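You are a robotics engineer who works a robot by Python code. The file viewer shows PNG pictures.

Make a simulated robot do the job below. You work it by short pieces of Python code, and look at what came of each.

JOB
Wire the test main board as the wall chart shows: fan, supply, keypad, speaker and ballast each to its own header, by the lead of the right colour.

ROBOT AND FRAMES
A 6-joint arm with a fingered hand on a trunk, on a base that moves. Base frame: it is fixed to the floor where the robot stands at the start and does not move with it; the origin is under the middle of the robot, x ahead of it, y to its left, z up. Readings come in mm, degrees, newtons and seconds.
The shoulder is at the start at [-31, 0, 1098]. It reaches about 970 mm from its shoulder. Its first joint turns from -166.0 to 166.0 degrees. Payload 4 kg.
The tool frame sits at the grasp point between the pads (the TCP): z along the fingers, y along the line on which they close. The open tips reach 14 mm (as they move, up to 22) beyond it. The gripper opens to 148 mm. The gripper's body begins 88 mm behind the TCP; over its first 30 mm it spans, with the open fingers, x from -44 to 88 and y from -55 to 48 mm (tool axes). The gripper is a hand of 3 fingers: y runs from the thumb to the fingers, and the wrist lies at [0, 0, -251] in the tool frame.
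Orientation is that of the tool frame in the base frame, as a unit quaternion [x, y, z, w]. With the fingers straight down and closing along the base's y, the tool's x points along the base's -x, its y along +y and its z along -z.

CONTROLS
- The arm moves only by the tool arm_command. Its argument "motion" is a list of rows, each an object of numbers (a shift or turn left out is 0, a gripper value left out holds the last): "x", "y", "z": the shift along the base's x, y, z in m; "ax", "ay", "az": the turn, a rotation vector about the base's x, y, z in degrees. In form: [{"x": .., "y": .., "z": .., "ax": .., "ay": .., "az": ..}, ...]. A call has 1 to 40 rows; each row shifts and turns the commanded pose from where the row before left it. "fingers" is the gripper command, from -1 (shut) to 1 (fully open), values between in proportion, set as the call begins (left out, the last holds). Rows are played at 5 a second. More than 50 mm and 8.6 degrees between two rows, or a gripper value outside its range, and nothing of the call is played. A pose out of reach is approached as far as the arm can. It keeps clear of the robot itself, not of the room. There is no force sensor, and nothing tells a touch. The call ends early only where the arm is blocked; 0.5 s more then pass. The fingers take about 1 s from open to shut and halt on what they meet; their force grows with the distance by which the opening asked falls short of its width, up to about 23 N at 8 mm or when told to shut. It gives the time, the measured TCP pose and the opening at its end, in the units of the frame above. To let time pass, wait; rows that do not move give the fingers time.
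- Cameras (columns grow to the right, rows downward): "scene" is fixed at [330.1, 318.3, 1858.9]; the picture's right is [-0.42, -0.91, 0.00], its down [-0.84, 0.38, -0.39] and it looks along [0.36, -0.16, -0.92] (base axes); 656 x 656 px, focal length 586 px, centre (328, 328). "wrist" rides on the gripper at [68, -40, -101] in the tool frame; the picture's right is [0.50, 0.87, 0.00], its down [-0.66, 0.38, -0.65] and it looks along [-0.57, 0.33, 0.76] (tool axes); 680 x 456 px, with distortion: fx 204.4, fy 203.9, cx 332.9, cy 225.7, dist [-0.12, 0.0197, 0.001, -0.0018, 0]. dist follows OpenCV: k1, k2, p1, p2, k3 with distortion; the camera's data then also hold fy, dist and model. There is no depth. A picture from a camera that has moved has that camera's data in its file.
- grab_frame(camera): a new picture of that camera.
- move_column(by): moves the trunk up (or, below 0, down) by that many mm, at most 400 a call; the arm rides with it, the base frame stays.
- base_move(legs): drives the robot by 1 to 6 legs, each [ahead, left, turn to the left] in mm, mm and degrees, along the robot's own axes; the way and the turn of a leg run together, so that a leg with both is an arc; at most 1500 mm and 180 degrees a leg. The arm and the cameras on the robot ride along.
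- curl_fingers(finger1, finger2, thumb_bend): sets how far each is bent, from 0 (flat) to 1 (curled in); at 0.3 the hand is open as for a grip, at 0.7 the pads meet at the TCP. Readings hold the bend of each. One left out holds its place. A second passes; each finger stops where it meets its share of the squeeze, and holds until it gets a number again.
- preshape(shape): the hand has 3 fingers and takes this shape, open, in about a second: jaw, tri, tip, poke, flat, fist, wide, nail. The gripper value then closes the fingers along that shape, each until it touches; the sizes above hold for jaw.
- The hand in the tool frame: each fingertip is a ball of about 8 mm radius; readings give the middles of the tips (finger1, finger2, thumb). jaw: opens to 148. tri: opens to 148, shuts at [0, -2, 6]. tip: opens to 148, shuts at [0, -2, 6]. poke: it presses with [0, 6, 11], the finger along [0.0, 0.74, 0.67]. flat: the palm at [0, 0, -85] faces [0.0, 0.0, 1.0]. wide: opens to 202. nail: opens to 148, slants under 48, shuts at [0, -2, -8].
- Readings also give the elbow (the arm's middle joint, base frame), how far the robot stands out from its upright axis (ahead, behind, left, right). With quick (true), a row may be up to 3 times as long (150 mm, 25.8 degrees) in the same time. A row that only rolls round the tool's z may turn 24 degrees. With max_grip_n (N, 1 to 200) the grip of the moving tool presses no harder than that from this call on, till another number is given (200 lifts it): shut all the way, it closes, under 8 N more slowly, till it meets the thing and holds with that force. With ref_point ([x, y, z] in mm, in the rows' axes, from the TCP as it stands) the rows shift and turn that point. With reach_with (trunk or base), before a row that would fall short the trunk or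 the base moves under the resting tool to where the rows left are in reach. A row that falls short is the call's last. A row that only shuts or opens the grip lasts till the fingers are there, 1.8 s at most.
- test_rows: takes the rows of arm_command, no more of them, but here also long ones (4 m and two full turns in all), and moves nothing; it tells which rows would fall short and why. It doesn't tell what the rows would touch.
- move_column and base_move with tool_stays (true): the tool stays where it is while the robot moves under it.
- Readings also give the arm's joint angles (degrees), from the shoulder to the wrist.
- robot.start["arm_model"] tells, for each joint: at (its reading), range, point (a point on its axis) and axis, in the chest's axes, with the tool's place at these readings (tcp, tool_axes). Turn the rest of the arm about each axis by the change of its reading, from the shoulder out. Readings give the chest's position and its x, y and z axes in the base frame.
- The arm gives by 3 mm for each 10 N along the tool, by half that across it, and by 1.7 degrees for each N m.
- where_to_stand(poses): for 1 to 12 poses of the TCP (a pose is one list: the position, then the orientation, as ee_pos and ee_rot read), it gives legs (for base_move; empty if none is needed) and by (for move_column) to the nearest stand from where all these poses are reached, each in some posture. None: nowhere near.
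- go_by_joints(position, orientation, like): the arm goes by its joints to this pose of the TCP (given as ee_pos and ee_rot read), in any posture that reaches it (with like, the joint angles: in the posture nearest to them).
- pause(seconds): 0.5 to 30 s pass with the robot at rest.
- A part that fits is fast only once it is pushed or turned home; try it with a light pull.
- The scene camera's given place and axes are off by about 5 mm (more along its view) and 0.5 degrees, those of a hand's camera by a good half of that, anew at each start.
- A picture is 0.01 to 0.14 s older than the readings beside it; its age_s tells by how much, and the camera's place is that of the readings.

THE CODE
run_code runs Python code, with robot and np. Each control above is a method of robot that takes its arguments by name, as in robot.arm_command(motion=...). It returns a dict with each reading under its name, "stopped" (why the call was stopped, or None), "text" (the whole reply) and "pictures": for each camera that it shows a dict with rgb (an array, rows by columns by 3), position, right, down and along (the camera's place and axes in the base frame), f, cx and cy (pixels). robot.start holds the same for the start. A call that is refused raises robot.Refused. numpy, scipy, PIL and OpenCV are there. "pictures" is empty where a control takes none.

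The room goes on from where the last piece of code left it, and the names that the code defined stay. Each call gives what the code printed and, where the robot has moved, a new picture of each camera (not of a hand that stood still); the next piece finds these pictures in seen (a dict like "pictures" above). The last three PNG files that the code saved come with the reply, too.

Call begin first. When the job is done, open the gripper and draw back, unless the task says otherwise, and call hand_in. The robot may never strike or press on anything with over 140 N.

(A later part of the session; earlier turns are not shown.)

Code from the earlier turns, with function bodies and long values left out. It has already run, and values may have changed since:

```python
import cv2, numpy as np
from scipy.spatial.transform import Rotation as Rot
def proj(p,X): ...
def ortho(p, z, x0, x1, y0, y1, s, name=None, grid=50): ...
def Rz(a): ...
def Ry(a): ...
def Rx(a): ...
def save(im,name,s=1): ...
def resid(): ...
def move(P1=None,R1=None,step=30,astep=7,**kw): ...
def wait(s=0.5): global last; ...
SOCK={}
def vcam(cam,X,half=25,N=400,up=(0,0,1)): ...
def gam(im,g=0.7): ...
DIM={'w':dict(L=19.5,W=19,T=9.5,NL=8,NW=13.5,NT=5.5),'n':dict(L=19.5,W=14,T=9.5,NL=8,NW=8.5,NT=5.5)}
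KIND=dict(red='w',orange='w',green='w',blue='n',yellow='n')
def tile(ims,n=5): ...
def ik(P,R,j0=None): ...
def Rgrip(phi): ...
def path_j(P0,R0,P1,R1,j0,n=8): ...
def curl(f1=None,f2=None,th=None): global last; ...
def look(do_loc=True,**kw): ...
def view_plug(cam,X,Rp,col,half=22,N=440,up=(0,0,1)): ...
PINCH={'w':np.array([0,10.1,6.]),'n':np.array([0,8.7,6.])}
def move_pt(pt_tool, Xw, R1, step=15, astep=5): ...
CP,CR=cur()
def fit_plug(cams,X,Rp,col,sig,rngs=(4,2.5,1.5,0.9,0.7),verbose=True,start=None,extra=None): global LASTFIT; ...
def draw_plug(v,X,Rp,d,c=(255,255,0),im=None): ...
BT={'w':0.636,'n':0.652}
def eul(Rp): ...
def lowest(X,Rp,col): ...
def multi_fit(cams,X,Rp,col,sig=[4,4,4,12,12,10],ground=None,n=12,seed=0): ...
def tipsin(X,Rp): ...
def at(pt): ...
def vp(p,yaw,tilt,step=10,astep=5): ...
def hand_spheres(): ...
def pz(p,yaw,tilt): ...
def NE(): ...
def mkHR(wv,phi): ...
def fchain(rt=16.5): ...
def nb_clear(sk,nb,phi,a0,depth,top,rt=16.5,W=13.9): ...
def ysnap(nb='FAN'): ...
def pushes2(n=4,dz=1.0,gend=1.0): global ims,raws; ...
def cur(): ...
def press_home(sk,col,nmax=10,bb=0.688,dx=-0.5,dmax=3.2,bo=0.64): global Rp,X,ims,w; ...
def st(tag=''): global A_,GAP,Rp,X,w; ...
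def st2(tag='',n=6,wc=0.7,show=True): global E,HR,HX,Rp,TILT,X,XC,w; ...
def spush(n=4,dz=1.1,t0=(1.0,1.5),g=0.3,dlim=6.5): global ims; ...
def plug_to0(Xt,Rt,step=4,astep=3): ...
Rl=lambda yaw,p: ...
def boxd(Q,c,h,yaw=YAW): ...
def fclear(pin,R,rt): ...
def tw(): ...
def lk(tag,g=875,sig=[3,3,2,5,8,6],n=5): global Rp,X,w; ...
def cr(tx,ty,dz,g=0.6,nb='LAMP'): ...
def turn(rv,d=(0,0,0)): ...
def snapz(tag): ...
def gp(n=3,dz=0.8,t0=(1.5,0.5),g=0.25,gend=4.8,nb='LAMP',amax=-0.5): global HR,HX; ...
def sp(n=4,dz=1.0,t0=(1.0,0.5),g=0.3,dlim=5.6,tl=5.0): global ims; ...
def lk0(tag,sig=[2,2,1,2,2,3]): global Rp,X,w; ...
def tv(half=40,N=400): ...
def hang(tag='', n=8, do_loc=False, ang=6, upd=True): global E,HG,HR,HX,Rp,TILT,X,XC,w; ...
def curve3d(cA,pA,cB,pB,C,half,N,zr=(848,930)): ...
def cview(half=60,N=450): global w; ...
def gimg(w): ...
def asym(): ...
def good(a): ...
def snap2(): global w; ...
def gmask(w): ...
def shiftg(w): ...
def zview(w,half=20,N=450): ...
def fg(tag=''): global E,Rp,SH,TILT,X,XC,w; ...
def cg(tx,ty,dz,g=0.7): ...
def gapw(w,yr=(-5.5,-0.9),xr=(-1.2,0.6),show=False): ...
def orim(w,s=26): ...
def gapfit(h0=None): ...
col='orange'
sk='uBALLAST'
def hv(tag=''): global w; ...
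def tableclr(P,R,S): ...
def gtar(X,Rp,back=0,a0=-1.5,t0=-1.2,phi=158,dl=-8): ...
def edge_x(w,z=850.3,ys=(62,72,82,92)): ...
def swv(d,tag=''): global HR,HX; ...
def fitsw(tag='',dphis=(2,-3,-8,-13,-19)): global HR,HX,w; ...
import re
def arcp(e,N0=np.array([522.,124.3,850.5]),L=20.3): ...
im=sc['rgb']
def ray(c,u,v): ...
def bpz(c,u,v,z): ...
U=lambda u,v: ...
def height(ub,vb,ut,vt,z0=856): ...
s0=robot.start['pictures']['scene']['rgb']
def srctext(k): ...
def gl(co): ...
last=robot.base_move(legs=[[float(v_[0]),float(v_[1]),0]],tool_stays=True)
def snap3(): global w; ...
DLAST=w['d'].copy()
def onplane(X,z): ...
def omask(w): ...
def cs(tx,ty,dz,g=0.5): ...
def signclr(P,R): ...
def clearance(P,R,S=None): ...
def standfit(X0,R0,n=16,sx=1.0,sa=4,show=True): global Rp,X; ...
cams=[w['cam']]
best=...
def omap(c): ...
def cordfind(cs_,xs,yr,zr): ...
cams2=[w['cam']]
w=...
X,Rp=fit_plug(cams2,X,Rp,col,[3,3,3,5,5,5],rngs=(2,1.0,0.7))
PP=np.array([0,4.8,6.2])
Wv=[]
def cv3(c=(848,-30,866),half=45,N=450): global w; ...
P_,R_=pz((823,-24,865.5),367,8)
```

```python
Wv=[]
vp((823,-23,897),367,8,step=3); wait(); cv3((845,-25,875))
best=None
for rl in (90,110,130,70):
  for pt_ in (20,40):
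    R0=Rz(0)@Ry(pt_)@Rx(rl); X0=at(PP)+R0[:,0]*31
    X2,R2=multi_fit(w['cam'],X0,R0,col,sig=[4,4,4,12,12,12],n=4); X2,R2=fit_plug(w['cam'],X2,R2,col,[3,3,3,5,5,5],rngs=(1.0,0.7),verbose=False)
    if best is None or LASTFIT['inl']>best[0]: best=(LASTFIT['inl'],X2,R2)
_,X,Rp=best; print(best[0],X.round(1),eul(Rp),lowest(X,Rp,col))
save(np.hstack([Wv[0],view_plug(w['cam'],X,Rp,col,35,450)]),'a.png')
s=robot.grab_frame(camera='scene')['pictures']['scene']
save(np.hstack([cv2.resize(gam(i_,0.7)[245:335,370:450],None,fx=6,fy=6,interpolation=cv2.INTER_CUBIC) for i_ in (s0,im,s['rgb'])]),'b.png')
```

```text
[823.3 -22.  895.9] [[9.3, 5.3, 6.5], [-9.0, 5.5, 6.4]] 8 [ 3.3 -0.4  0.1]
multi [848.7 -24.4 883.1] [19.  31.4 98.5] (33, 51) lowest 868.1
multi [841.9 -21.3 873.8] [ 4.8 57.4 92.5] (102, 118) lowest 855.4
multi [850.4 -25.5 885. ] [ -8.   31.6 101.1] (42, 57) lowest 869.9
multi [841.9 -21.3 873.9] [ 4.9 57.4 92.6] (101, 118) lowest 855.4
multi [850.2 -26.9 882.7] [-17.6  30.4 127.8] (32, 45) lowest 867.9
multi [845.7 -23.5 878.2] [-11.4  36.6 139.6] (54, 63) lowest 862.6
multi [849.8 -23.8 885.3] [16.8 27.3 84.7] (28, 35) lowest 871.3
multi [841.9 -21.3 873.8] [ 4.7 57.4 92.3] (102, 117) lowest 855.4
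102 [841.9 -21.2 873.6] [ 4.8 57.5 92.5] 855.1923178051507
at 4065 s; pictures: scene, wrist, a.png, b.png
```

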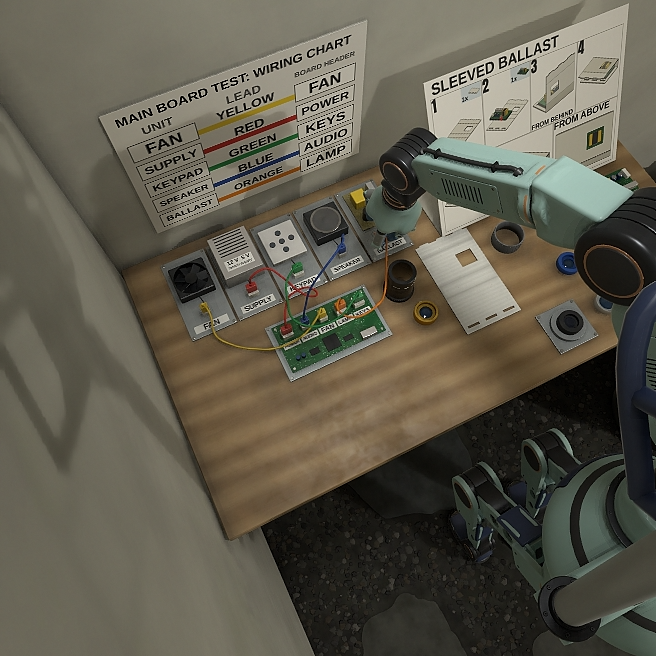

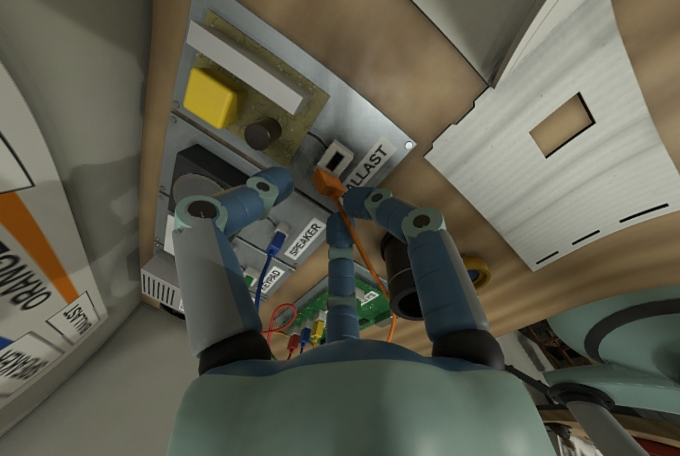

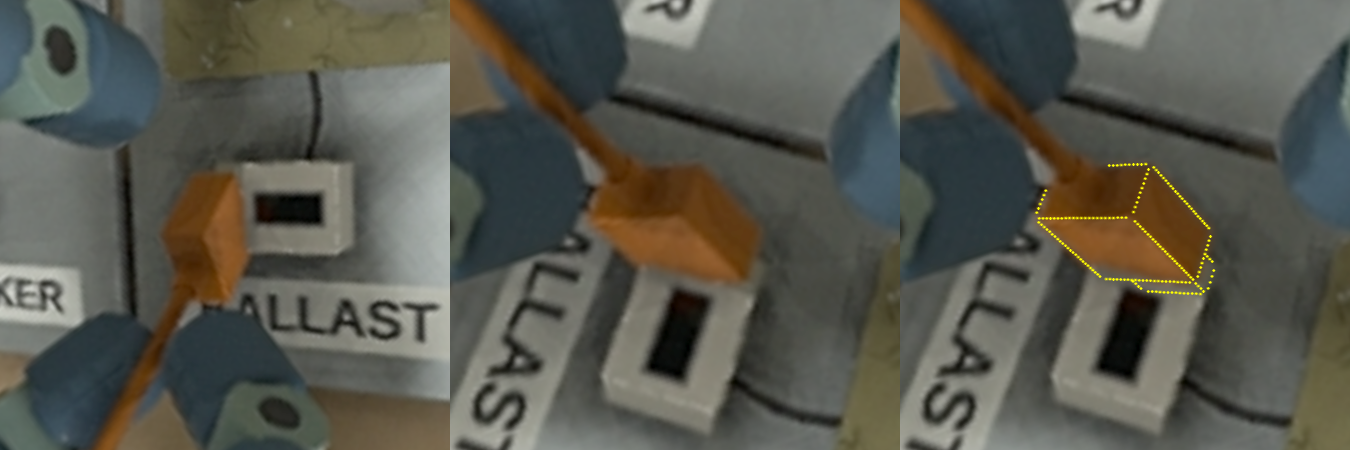

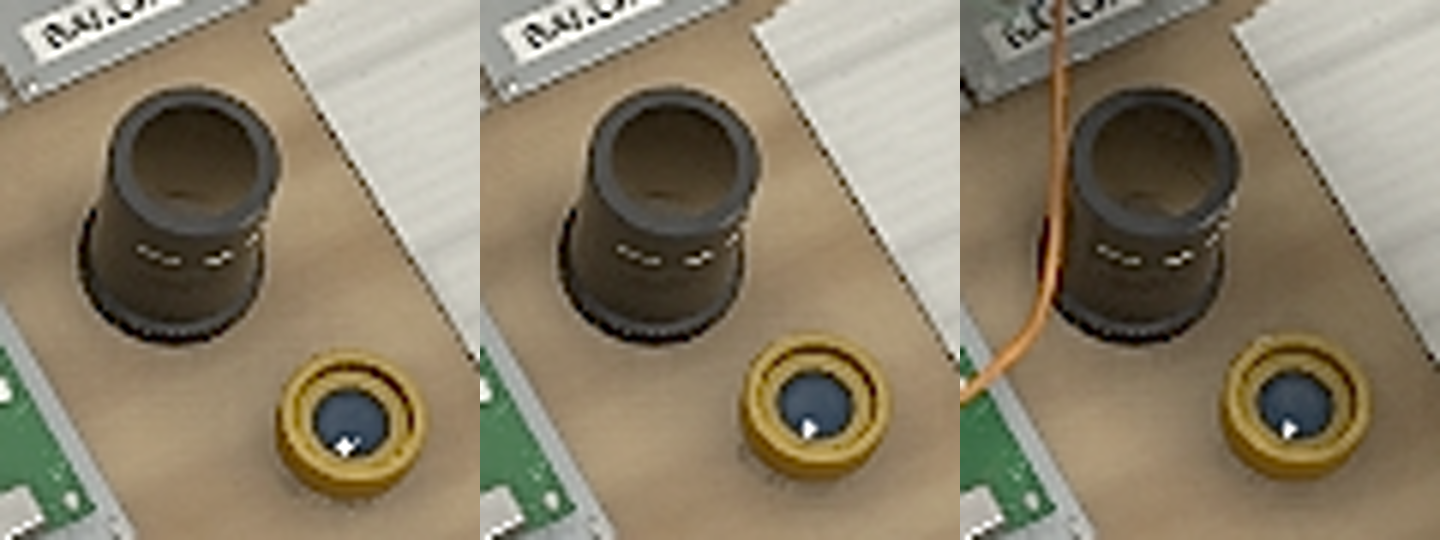

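```python
Wv=[]
def hang2(tag='',n=8,sp_=7,c=None,show=True):
    global X,Rp,w
    w=look(verbose=False,skip=('s'+sk,)); p=at(PP); rs=np.random.RandomState(0); best=None
    for i in range(n):
        R1=Rot.from_rotvec(rs.randn(3)*sp_*(i>0),degrees=True).as_matrix()@Rp; X1=p+R1[:,0]*LH+rs.randn(3)*1.5*(i>0) if c is None else c+rs.randn(3)*1.5*(i>0)
        X2,R2=fit_plug(w['cam'],X1,R1,col,[3,3,3,10,10,10],rngs=(3,2,1.2,0.8,0.7),verbose=False,extra=(lambda X,R:[(np.linalg.norm(X-p)-LH)/1.0]) if c is None else None)
        if best is None or LASTFIT['inl']>best[0]: best=(LASTFIT['inl'],X2,R2)
    _,X,Rp=best; print(tag,'pinch',p.round(1),'X',X.round(1),eul(Rp),'inl',best[0],'tip',(X+Rp[:,0]*17.7).round(1),'low %.1f'%lowest(X,Rp,col),last['fingertips'][:2])
    v=vcam(w['cam'],X+Rp[:,0]*3,36,400,(1,0,0)); v['rgb']=gam(v['rgb'],0.75); a_=v['rgb'].copy(); Wv.append(np.vstack([a_,draw_plug(v,X,Rp,DIM['w'])]))
LH=np.linalg.norm(X-at(PP)); print(LH)
vp((826,-25,912),367,8,step=3); wait(); hang2('up')
vp((843,-32,913),365,8,step=3); wait(); hang2('over')
save(np.hstack(Wv),'a.png'); save(ortho(w['cam'],866.3,825,895,-60,0,9,grid=10),'b.png')
```

```text
28.966676546256082
up pinch [826.  -26.5 912.1] X [844.  -26.7 888.7] [-0.7 58.5 86.9] inl 116 tip [853.2 -26.8 873.6] low 870.2 [[9.3, 5.3, 6.5], [-9.0, 5.5, 6.4]]
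over pinch [842.2 -31.7 912.9] X [859.1 -32.8 889.1] [-4.  60.9 84.4] inl 114 tip [867.7 -33.4 873.6] low 870.4 [[9.3, 5.3, 6.5], [-9.0, 5.5, 6.4]]
at 4070 s; pictures: scene, wrist, a.png, b.png
```

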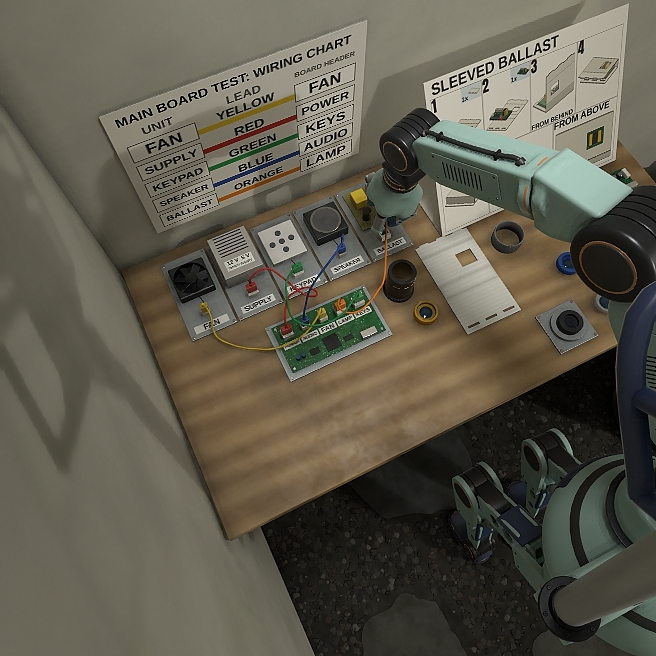

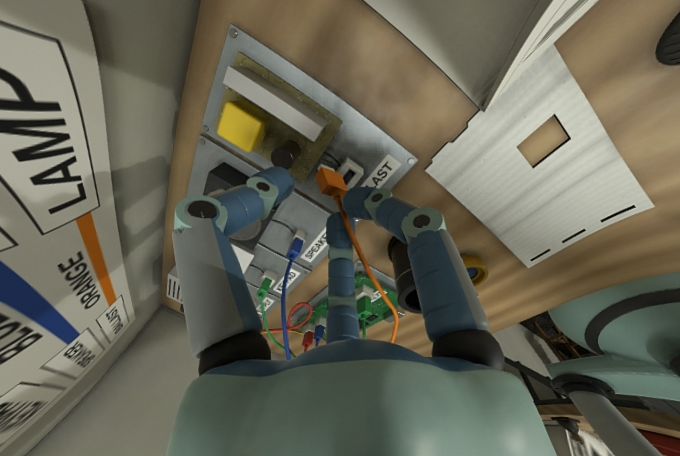

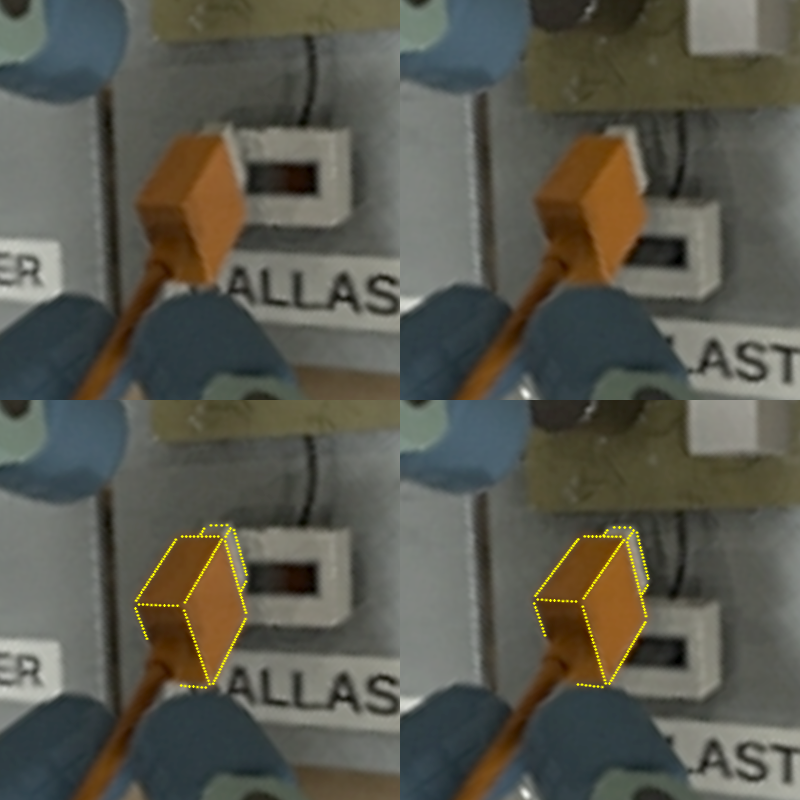

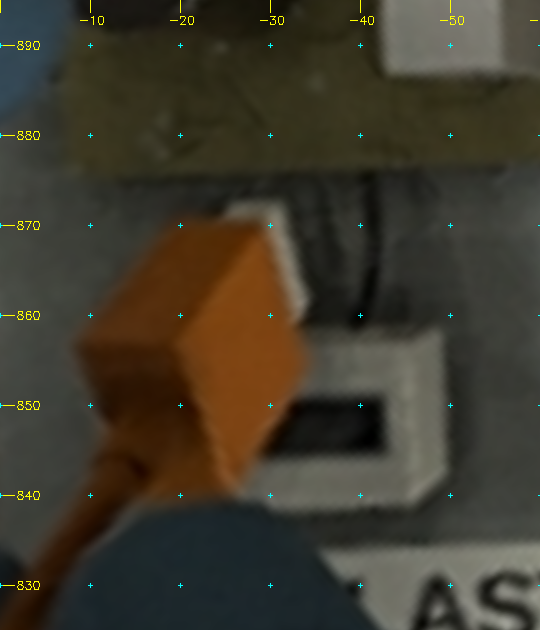

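```python
Wv=[]
for a in [((846,-32,915),365,-2),((849,-32,915),365,-11)]:
    P_,R_=pz(*a); c_=clearance(P_-DLAST[:3],R_); print({k:round(v) for k,v in c_.items() if v<40},ik(P_,R_)[0].round(0),(P_+R_@np.array(last['fingertips'][2])).round(0))
    vp(*a,step=3,astep=3); wait(); hang2(str(a[2]))
save(np.hstack(Wv),'a.png')
```

```text
{'sign': 22} [ -15.   42.    0.   55.   -2.   75. -169.] [893. -28. 915.]
-2 pinch [847.  -31.7 914.4] X [861.4 -33.6 888.8] [-9.4 66.2 79.6] inl 112 tip [868.5 -34.7 872.6] low 869.9 [[9.3, 5.3, 6.5], [-9.0, 5.5, 6.4]]
{'sign': 31} [ -14.   55.    0.   30.   -1.   95. -170.] [895. -27. 908.]
-11 pinch [848.5 -32.  914.5] X [861.2 -34.6 887.4] [-15.9  69.   73.6] inl 126 tip [867.3 -36.3 870.9] low 868.4 [[9.3, 5.3, 6.5], [-9.0, 5.5, 6.4]]
at 4073 s; pictures: scene, wrist, a.png
```

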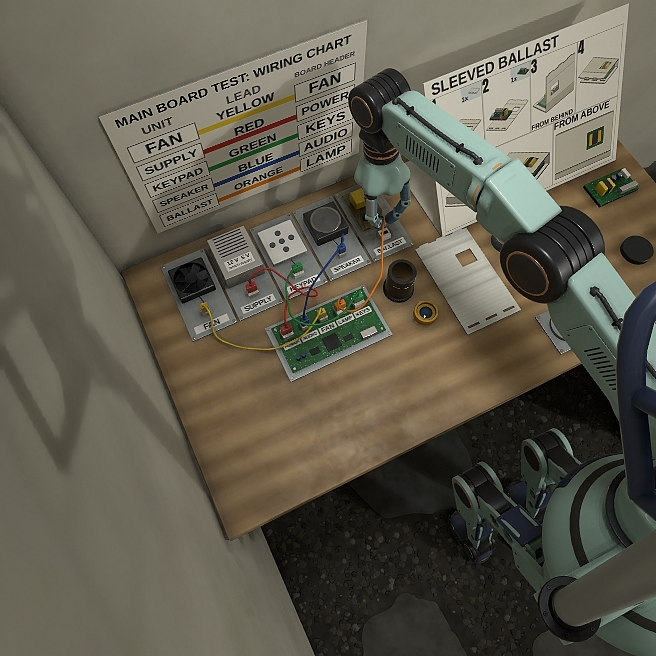

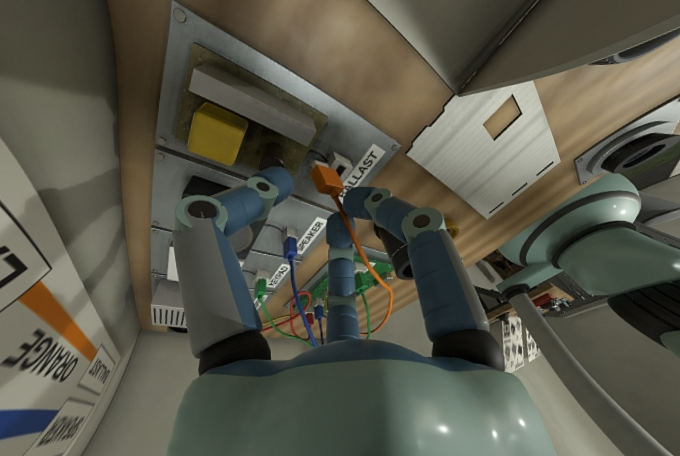

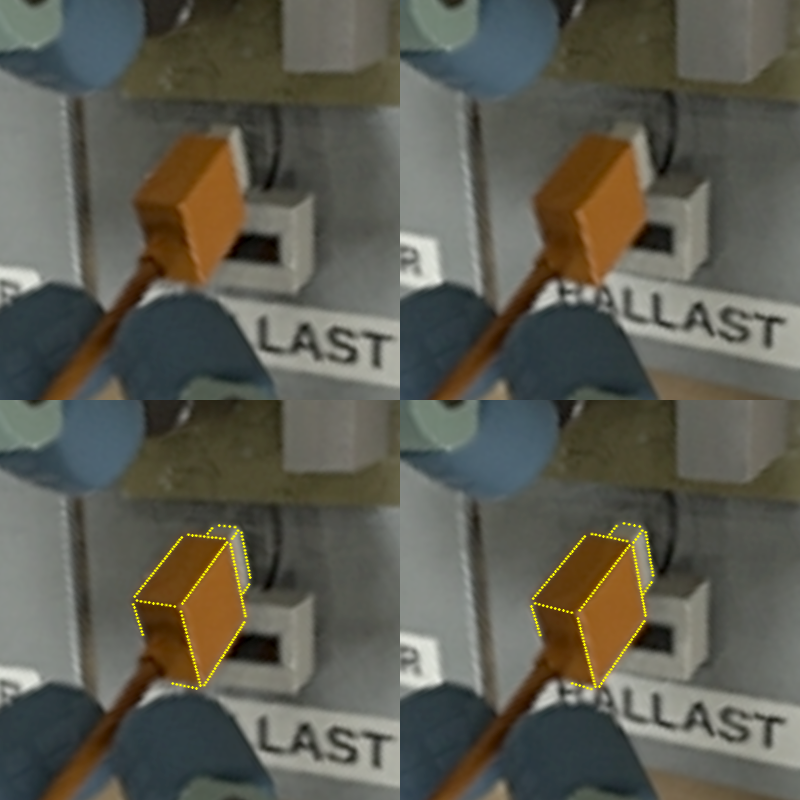

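```python
Wv=[]
vp((846,-13,914),363,-8,step=4,astep=3); wait(); hang2('left')
tip=X+Rp[:,0]*17.7; p=at(PP)+np.array([866,-16,862])-tip; vp(p,363,-8,step=3); wait(); hang2('low')
tip=X+Rp[:,0]*17.7; p=at(PP)+np.r_[np.array([867,-16])-tip[:2],853.6-lowest(X,Rp,col)]; vp(p,363,-8,step=2); wait(); hang2('down')
print((at(np.array(last['fingertips'][2]))).round(1),last['joint angles'])
save(np.hstack(Wv),'a.png')
```

```text
left pinch [846.3 -12.5 914.7] X [860.6 -13.5 888.4] [-4.2 68.8 73.6] inl 116 tip [867.  -13.9 871.9] low 869.4 [[9.3, 5.3, 6.5], [-9.0, 5.5, 6.4]]
low pinch [845.3 -14.6 904.5] X [859.2 -15.5 878.7] [-3.2 69.4 76.7] inl 114 tip [865.5 -15.8 862.1] low 859.7 [[9.3, 5.3, 6.5], [-9.0, 5.5, 6.4]]
down pinch [846.5 -14.6 898.7] X [860.5 -14.5 872.7] [-4.9 66.2 75.3] inl 123 tip [867.6 -15.1 856.5] low 853.8 [[9.3, 5.3, 6.5], [-9.0, 5.5, 6.4]]
[893.2 -11.4 894.1] [-15.7, 50.1, 0.0, 42.3, -0.8, 85.4, -166.3]
at 4078 s; pictures: scene, wrist, a.png
```

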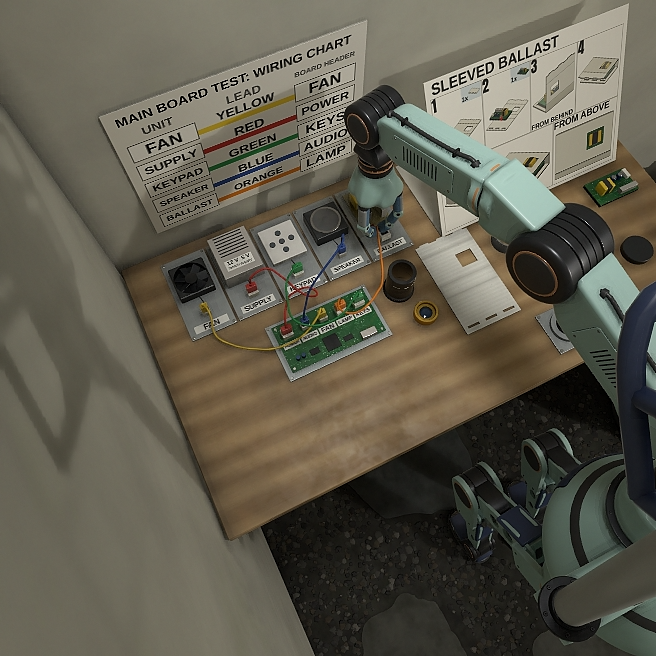

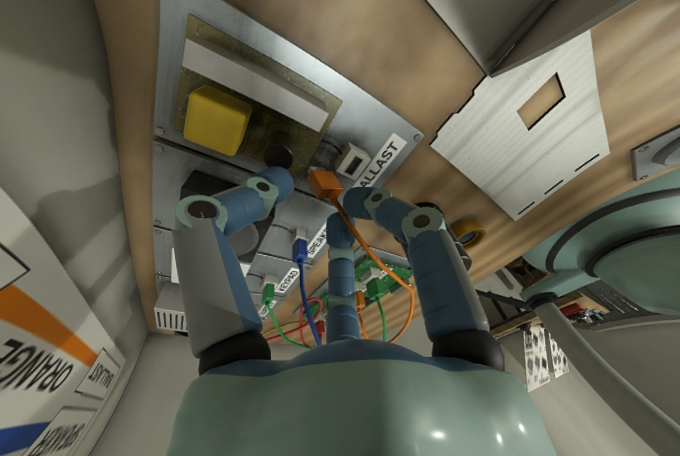

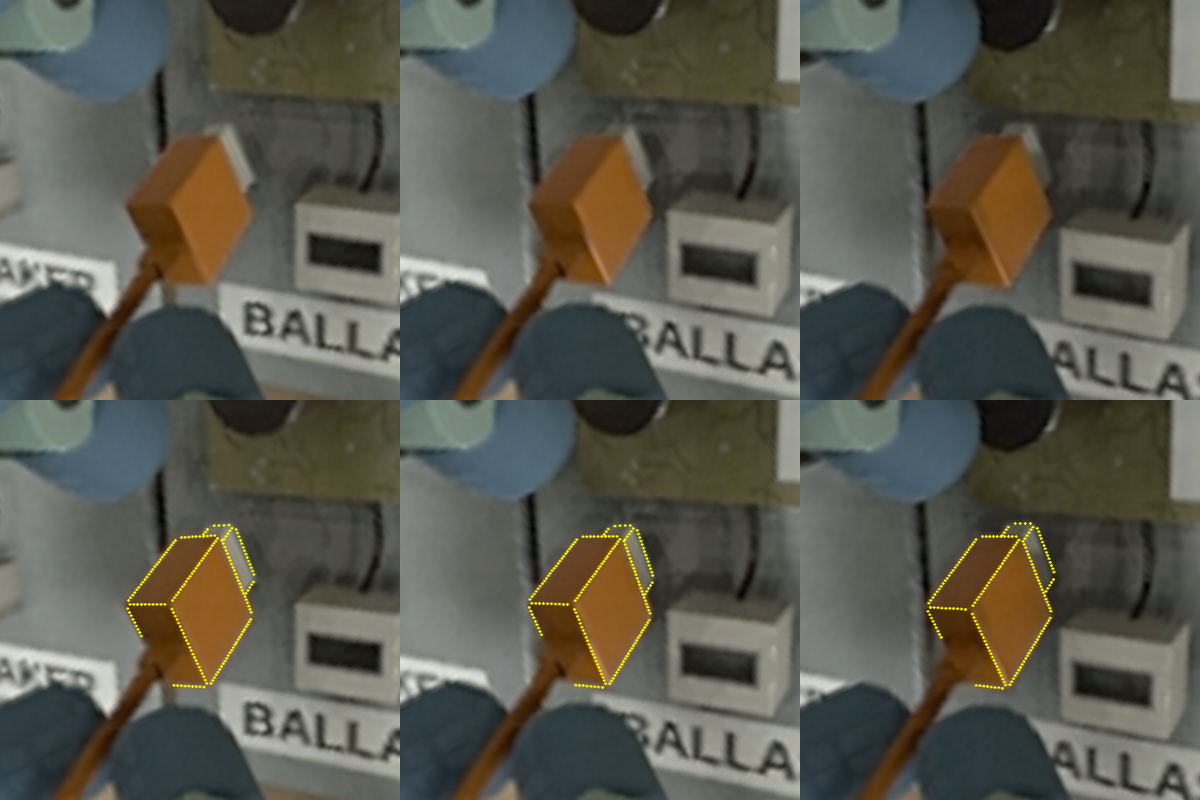

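```python
Wv=[]; p=at(PP).copy()
for d_ in ([6,0,0.8],[5,0,0.5],[4,0,0.3]):
    p=p+d_; vp(p,363,-5,step=1.5,astep=1.5); wait(); hang2('fwd')
    if eul(Rp)[1]>78: break
print(Rp.round(2))
save(np.hstack(Wv),'a.png')
```

```text
fwd pinch [852.6 -14.7 899.4] X [866.9 -15.1 873.8] [-3.4 66.4 78.3] inl 114 tip [874.  -15.5 857.6] low 854.8 [[9.3, 5.3, 6.5], [-9.0, 5.5, 6.4]]
fwd pinch [858.  -13.9 900.7] X [871.8 -15.  875.4] [-6.2 66.8 76. ] inl 123 tip [878.8 -15.7 859.1] low 856.4 [[9.3, 5.3, 6.5], [-9.0, 5.5, 6.4]]
fwd pinch [861.6 -15.7 899.7] X [872.1 -14.6 872.9] [-3.9 70.9 77.9] inl 106 tip [877.9 -15.  856.2] low 854.0 [[9.3, 5.3, 6.5], [-9.0, 5.5, 6.4]]
[[ 0.33  0.94  0.13]
 [-0.02  0.15 -0.99]
 [-0.94  0.32  0.07]]
at 4084 s; pictures: scene, wrist, a.png
```

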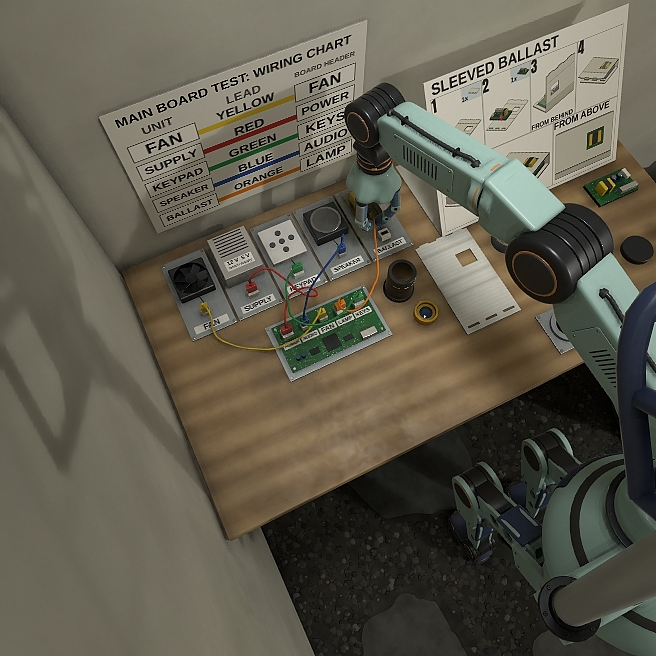

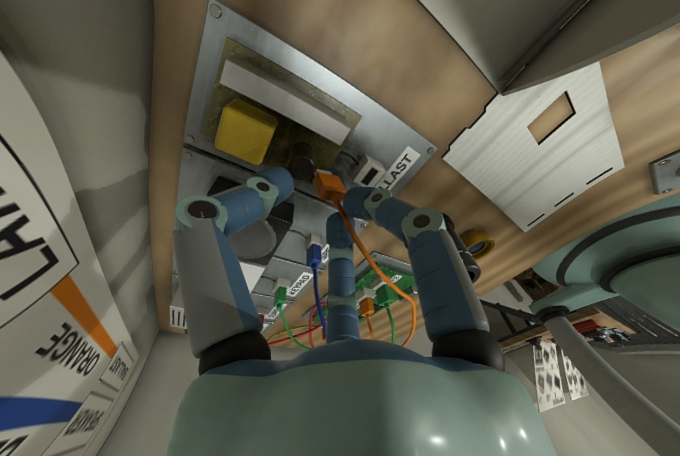

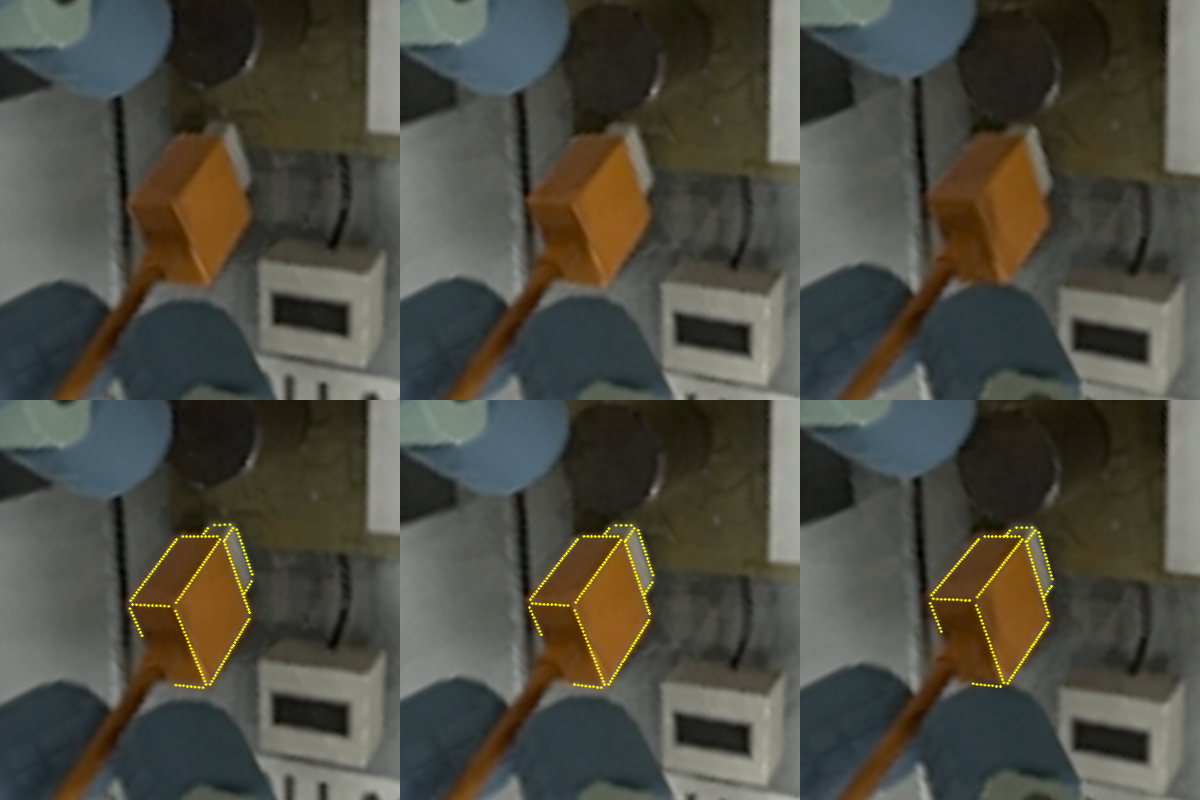

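```python
Sn=hand_spheres(); print(last['fingertips'],Sn[19:].round(0).tolist())
PT_=np.array([0,4.6,6.3])
def thS(tip):
    S=Sn.copy(); return S
j0=np.array(last['joint angles'])
for yw in (360,366):
  for tl in (25,30,35,40,45):
    R=Rz(yw)@Rgrip(tl).T; P=np.array([861,-36,872])-R@PT_; c_=clearance(P-DLAST[:3],R,Sn); print('stand',yw,tl,{k:round(v) for k,v in c_.items() if v<30},ik(P,R)[0].round(0))
for ph in (55,60,65,70,75):
    R=Rz(272.15)@Rgrip(ph-90).T; P=SOCK[sk]+[0,0,13]-R@PT_; c_=clearance(P-DLAST[:3],R,Sn); j,e=path_j(CP,CR,P,R,j0); Xs=Sn[:,:3]@R.T+P
    print('socket',ph,{k:round(v) for k,v in c_.items() if v<30},j.round(0),'e%.1f'%e,'thumb low %.0f'%(Xs[19:,2]-Sn[19:,3]).min(),(Xs[19]).round(0),'cam',Xs[0].round(0))
```

```text
[[9.3, 5.3, 6.5], [-9.0, 5.5, 6.4], [-0.8, -42.2, 4.3]] [[-1.0, -42.0, 4.0, 8.0], [-1.0, -44.0, -4.0, 8.0], [-1.0, -47.0, -12.0, 9.0], [-0.0, -54.0, -25.0, 9.0], [0.0, -62.0, -38.0, 10.0], [0.0, -54.0, -54.0, 10.0], [0.0, -46.0, -72.0, 10.0]]
stand 360 25 {'tube': 27, 'sign': 22} [ -17.   30.    0.   90.  -22.   28. -146.]
stand 360 30 {'tube': 18, 'sign': 28} [ -17.   29.    0.   95.  -34.   21. -133.]
stand 360 35 {'tube': 9} [ -18.   28.    0.   99.  -56.   16. -112.]
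stand 360 40 {'tube': 0} [-19.  27.   0. 103. -88.  15. -80.]
stand 360 45 {'tube': -9} [ -19.   27.    0.  107. -115.   18.  -52.]
stand 366 25 {'tube': 29, 'sign': 18} [ -16.   30.    0.   90.  -16.   26. -157.]
stand 366 30 {'tube': 20, 'sign': 22} [ -16.   28.    0.   95.  -26.   18. -148.]
stand 366 35 {'tube': 11, 'sign': 27} [ -16.   27.    0.  100.  -48.   12. -125.]
stand 366 40 {'tube': 2} [-17.  27.   0. 104. -94.  10. -79.]
stand 366 45 {'tube': -6} [ -17.   27.    0.  108. -132.   14.  -41.]
socket 55 {'sign': -20} [  -0.   42.    0.   70.   39.   65. -110.] e0.0 thumb low 846 [850. -74. 854.] cam [ 777. -145.  941.]
socket 60 {'sign': -10} [  -2.   41.    0.   69.   34.   63. -106.] e0.0 thumb low 850 [850. -77. 858.] cam [ 776. -140.  950.]
socket 65 {'sign': -1} [  -4.   40.    0.   69.   28.   62. -101.] e0.0 thumb low 853 [850. -78. 861.] cam [ 776. -133.  959.]
socket 70 {'sign': 9} [ -6.  40.   0.  68.  21.  62. -96.] e0.0 thumb low 857 [850. -80. 865.] cam [ 776. -126.  967.]
socket 75 {'sign': 19} [ -8.  40.   0.  67.  15.  62. -91.] e0.0 thumb low 861 [850. -81. 869.] cam [ 776. -118.  974.]
at 4084 s; pictures: none, as the robot has not moved
```

```python
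Wv=[]; p=at(PP).copy()
vp(p+[-3,0,11],363,-3,step=3,astep=2); vp((852,-35.5,910),364,0,step=4,astep=2); wait(); hang2('over')
tip=X+Rp[:,0]*17.7; p=at(PP)+np.r_[np.array([874.5,-36])-tip[:2],853.0-lowest(X,Rp,col)]; vp(p,364,0,step=2); wait(); hang2('down')
p2=np.array([846,p[1],891.]); vp((p+p2)/2+[0,0,0.5],364,10,step=1.5,astep=2.5); wait(); hang2('half')
vp(p2,364,20,step=1.5,astep=2.5); wait(); hang2('laid'); print(Rp.round(2))
save(np.hstack(Wv),'a.png')
```

```text
over pinch [850.7 -35.4 911.4] X [865.4 -37.9 888. ] [-15.9  61.5  73.6] inl 120 tip [873.5 -40.2 872.4] low 869.1 [[9.3, 5.3, 6.5], [-9.0, 5.5, 6.4]]
down pinch [852.3 -29.5 894.6] X [866.3 -31.5 871. ] [-15.7  60.4  73.1] inl 107 tip [874.8 -33.9 855.6] low 852.2 [[9.3, 5.3, 6.5], [-9.0, 5.5, 6.4]]
half pinch [849.1 -31.6 892.6] X [864.  -31.5 869.3] [-8.4 59.5 80.6] inl 88 tip [872.9 -32.8 854.1] low 850.6 [[9.3, 5.3, 6.5], [-9.0, 5.5, 6.4]]
laid pinch [845.1 -32.1 891.5] X [863.9 -30.9 870.2] [-2.6 52.3 84.7] inl 99 tip [874.7 -31.4 856.2] low 852.1 [[9.3, 5.3, 6.5], [-9.0, 5.5, 6.4]]
[[ 0.61  0.79  0.03]
 [-0.03  0.06 -1.  ]
 [-0.79  0.61  0.06]]
at 4093 s; pictures: scene, wrist, a.png
```

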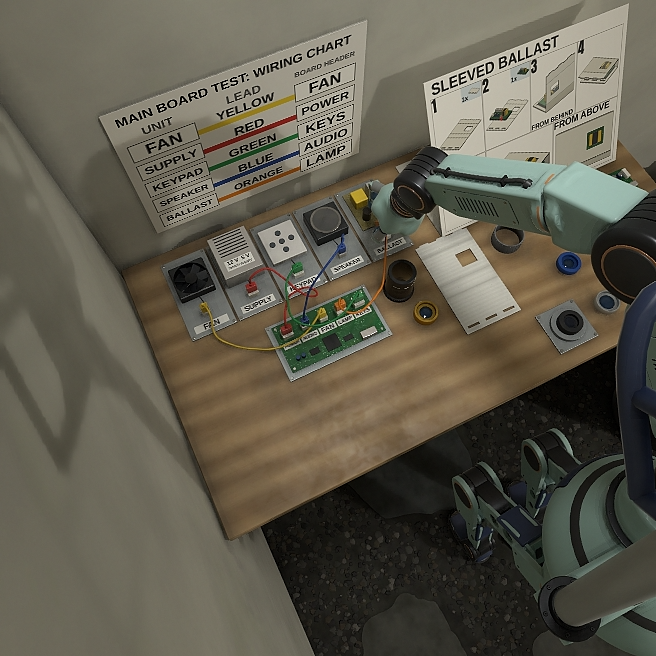

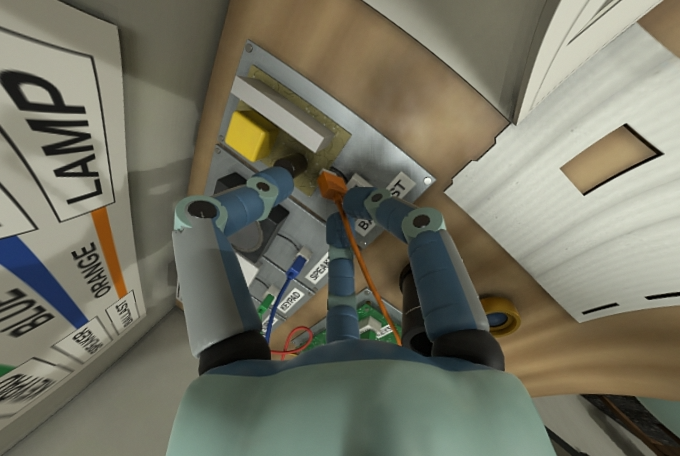

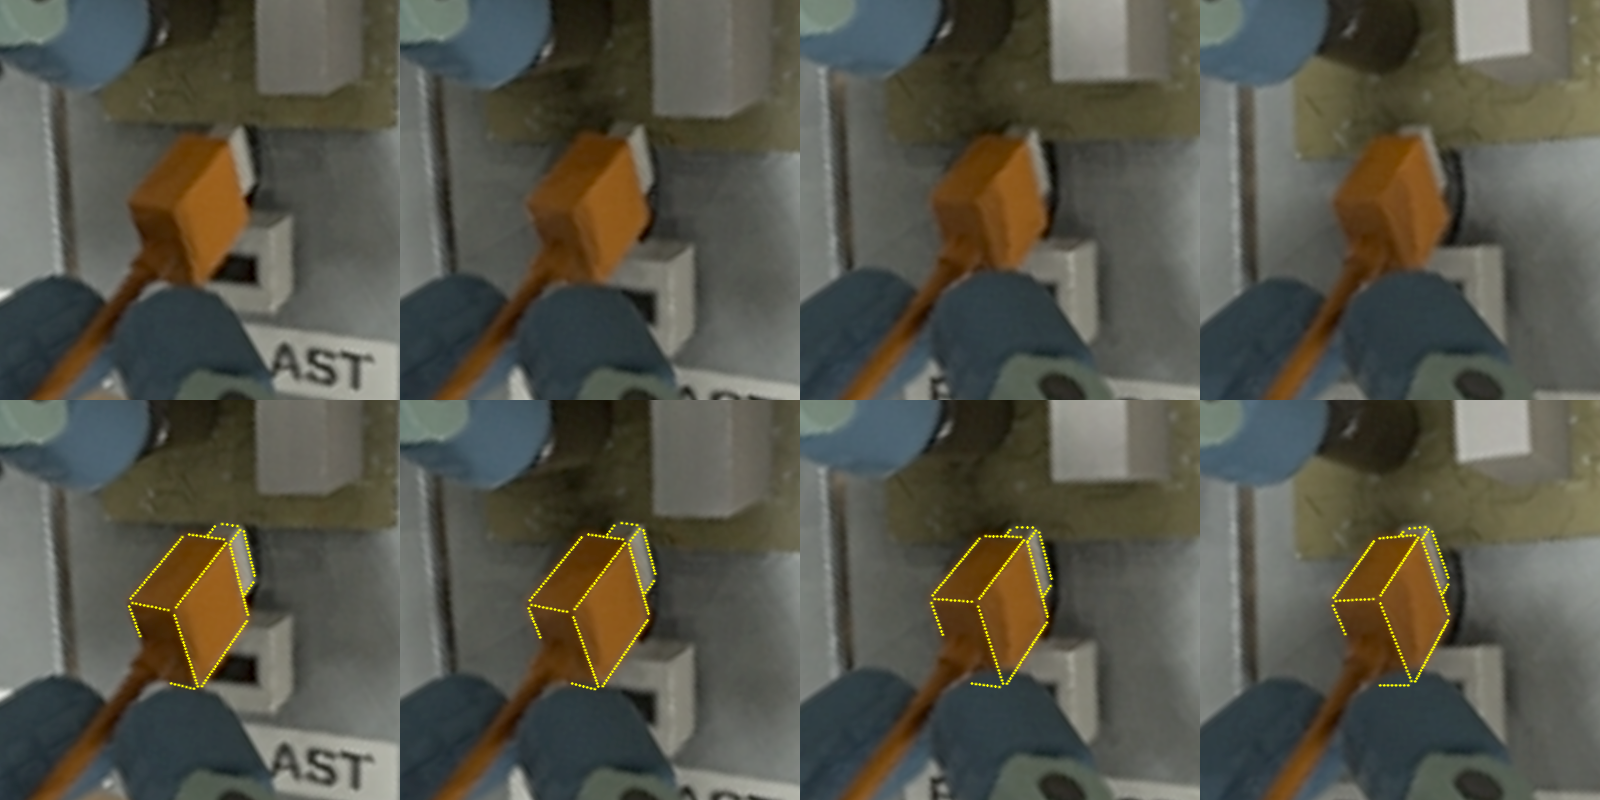

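```python
Wv=[]
curl(0.678,0.678); wait(); hang2('ease',c=X.copy(),n=6,sp_=5)
curl(0.645,0.645); wait(); hang2('open',c=X.copy(),n=10,sp_=8); print(Rp.round(2))
save(np.hstack(Wv),'a.png')
```

```text
ease pinch [845.  -32.1 891.5] X [864.7 -32.4 872. ] [-0.7 46.7 86.5] inl 105 tip [876.9 -32.5 859.1] low 854.6 [[11.7, 7.1, 5.8], [-12.0, 7.0, 6.4]]
open pinch [845.1 -32.  891.4] X [864.8 -32.2 871.5] [-0.6 45.6 85.8] inl 103 tip [877.2 -32.3 858.8] low 854.2 [[17.5, 9.6, 6.3], [-17.3, 10.0, 6.3]]
[[ 0.7   0.71  0.04]
 [-0.01  0.07 -1.  ]
 [-0.71  0.7   0.05]]
at 4096 s; pictures: scene, wrist, a.png
```

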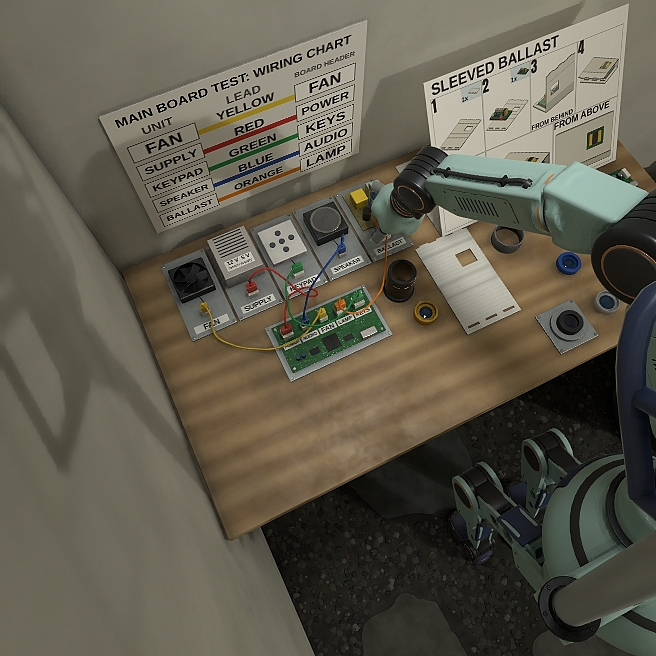

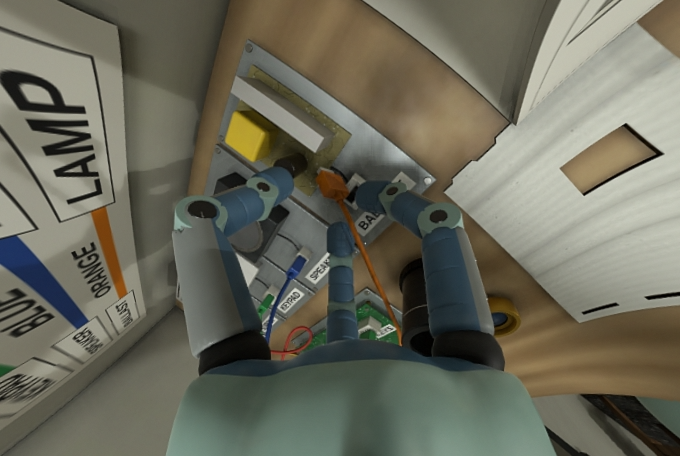

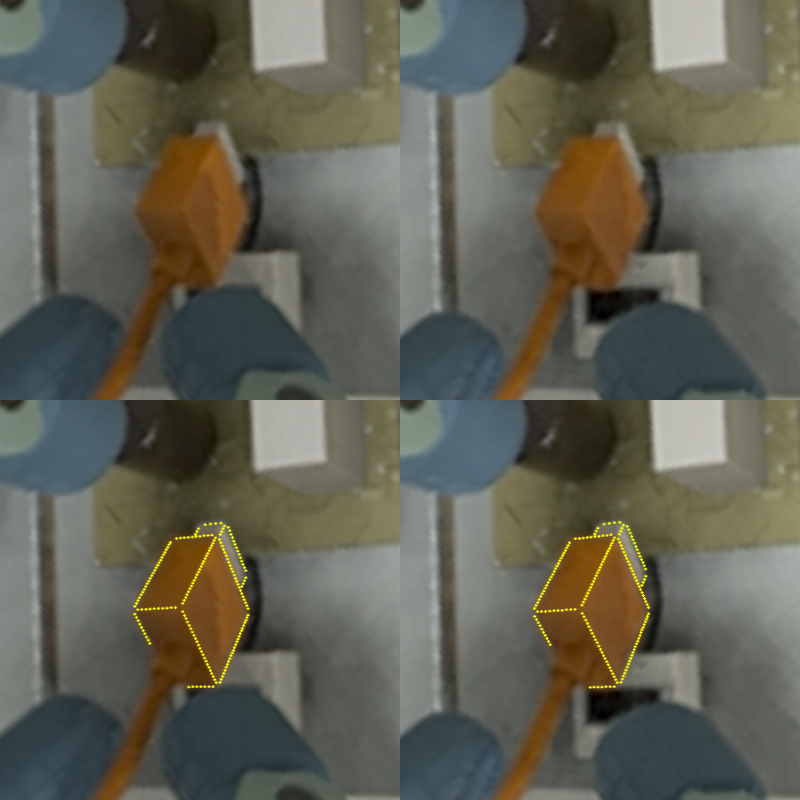

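```python
KIND['orange']='S'; b=BT['S']; Rp=Rp@Rx(-90); print(Rp.round(2)); PP=PINCH['S'].copy(); Wv=[]; cams3=[w['cam']]
def gS(a0,phi,t0=0.2): return X+Rp@[a0,0,t0]-DLAST[:3],Rp@Rgrip(phi).T
curl(0.652,0.652)
for a0,ph in ((-20,74),(-11,79)):
    p,R=gS(a0,ph); print({k:round(v) for k,v in clearance(p-R@PP,R).items() if v<30},ik(p-R@PP,R)[0].round(0)); move_pt(PP,p,R,step=2.5,astep=2); wait(); w=look(verbose=False,skip=('s'+sk,)); cams3.append(w['cam'])
    X,Rp=fit_plug(w['cam'],X,Rp,col,[1,1,1,2,2,2],rngs=(1.5,1,0.7)); print(X.round(1),tipsin(X,Rp),w['d'].round(1),w['nf'],resid().round(1)); Wv.append(view_plug(w['cam'],X,Rp,col,28,400))
X2,R2=fit_plug(cams3,X,Rp,col,[2,2,2,3,3,3],rngs=(1.5,1,0.7)); print(X2.round(1),R2.round(2))
save(np.vstack(Wv),'a.png')
```

```text
[[ 0.7  -0.04  0.71]
 [-0.01  1.    0.07]
 [-0.71 -0.05  0.7 ]]
{'tube': 29} [ -19.   27.    0.   94.  -33.   25. -138.]
plug fit [-0.52 -0.1   0.08  2.13 -1.52  0.79] n 93 inl 67 med px 0.22
[864.5 -32.3 871.9] [[-22.1, -13.4, 0.2], [-21.7, 16.6, -1.0]] [ 1.7  0.2  1.  -0.1  0.  -0. ] 5 [-0.6  1.5  1.  -0.2  0.  -0.1]
{'tube': 15} [ -18.   27.    0.   99.  -54.   17. -115.]
plug fit [ 0.19 -0.02  0.48  1.79  0.44 -0.27] n 77 inl 54 med px 0.18
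[865.  -32.3 872.1] [[-11.2, -15.3, -1.1], [-11.4, 14.8, -2.0]] [ 2.8 -0.3  0.8  0.   0.2  0. ] 3 [-0.2  1.9  0.1  0.1  0.1  0.1]
plug fit [-0.82 -0.46  0.28 -1.45 -0.42  0.13] n 288 inl 204 med px 0.27
[864.6 -32.7 872.9] [[ 0.72 -0.02  0.7 ]
 [ 0.01  1.    0.02]
 [-0.7  -0.01  0.72]]
at 4101 s; pictures: scene, wrist, a.png
```

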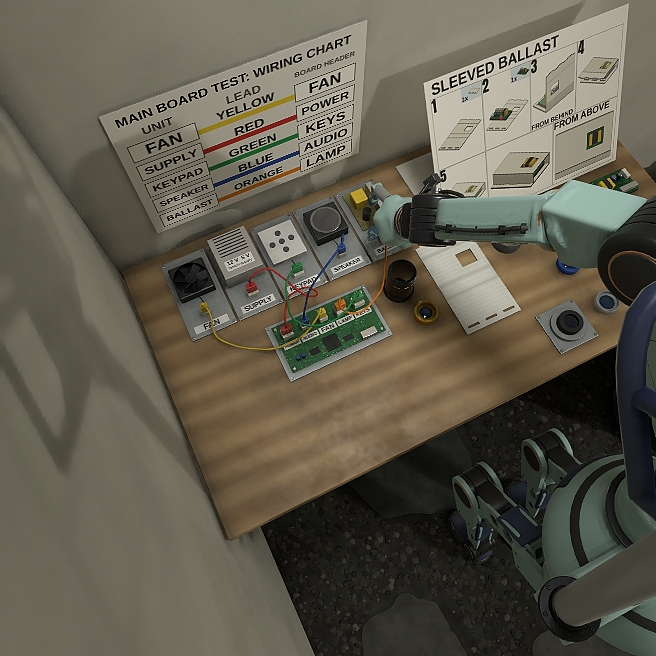

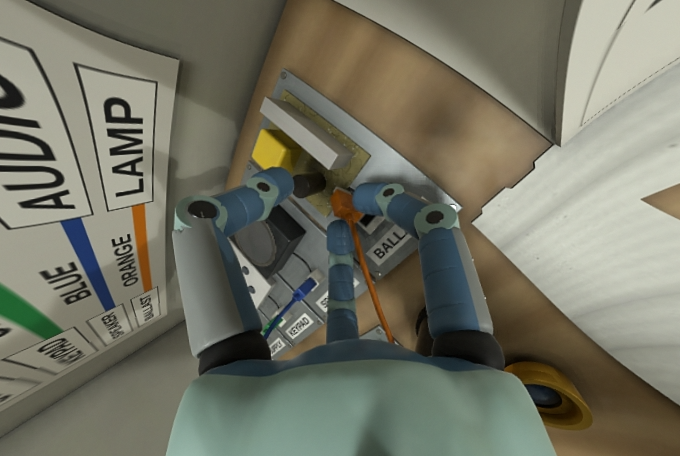

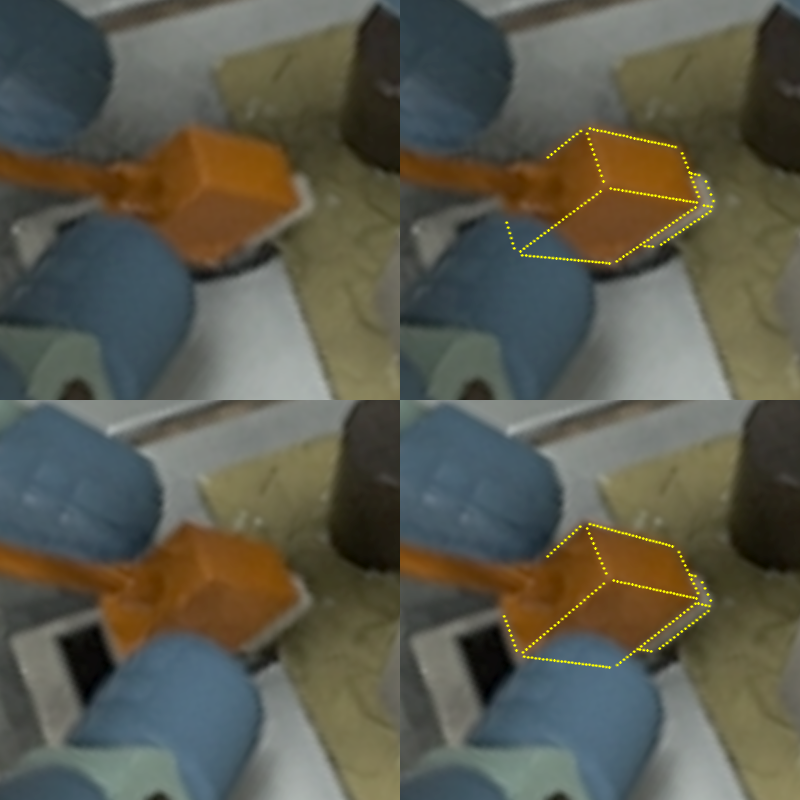

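```python
X=(X+X2)/2; Rp=R2.copy(); Wv=[]
p,R=gS(-3.3,82.5); print({k:round(v) for k,v in clearance(p-R@PP,R).items() if v<30},ik(p-R@PP,R)[0].round(0)); move_pt(PP,p,R,step=2,astep=1.5); wait()
for i in range(3):
    w=look(verbose=False,skip=('s'+sk,)); X1,R1=fit_plug(w['cam'],X,Rp,col,[0.7,0.7,0.7,1.5,1.5,1.5],rngs=(1.5,1,0.7),verbose=False); cp_=(at(PP)-X1)@R1; tp=np.array(tipsin(X1,R1))
    print(X1.round(1),LASTFIT['inl'],'contact',cp_.round(1),tp.tolist(),w['d'].round(1),w['nf'],resid()[:3].round(1),last['fingertips'][:2]); Wv.append(view_plug(w['cam'],X1,R1,col,28,400))
    err=np.array([-3.3,0,0.2])-cp_
    if abs(err[1])<0.45 and abs(err[2])<0.6 and abs(err[0])<0.9: break
    if i<2: move(CP+R1@err*0.7); wait()
save(np.vstack(Wv[-2:]),'a.png')
```

```text
{'tube': 7} [-19.  27.   0. 101. -74.  15. -94.]
[864.9 -32.7 872.7] 75 contact [-3.9  1.  -0.2] [[-3.9, -13.4, -1.3], [-4.9, 16.4, -2.4]] [ 2.1  0.6  1.1 -0.   0.1  0.3] 3 [-0.1  2.7  0.3] [[14.4, 8.9, 6.2], [-15.4, 9.3, 5.3]]
[865.  -32.5 872.6] 71 contact [-3.7 -0.6 -0.3] [[-4.2, -16.6, -2.2], [-4.6, 14.7, -2.5]] [ 1.9 -0.1  0.9  0.   0.   0.3] 3 [-1.3  2.3 -1.3] [[15.9, 9.8, 5.8], [-15.4, 9.3, 5.3]]
[864.7 -31.2 873.3] 74 contact [-2.9 -1.8 -0.4] [[-3.2, -16.6, -0.7], [-4.0, 13.5, -2.4]] [ 1.5 -0.5  0.9  0.   0.   0.2] 3 [-1.6  1.9 -1.4] [[14.7, 8.0, 5.7], [-15.4, 9.3, 5.3]]
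at 4105 s; pictures: scene, wrist, a.png
```

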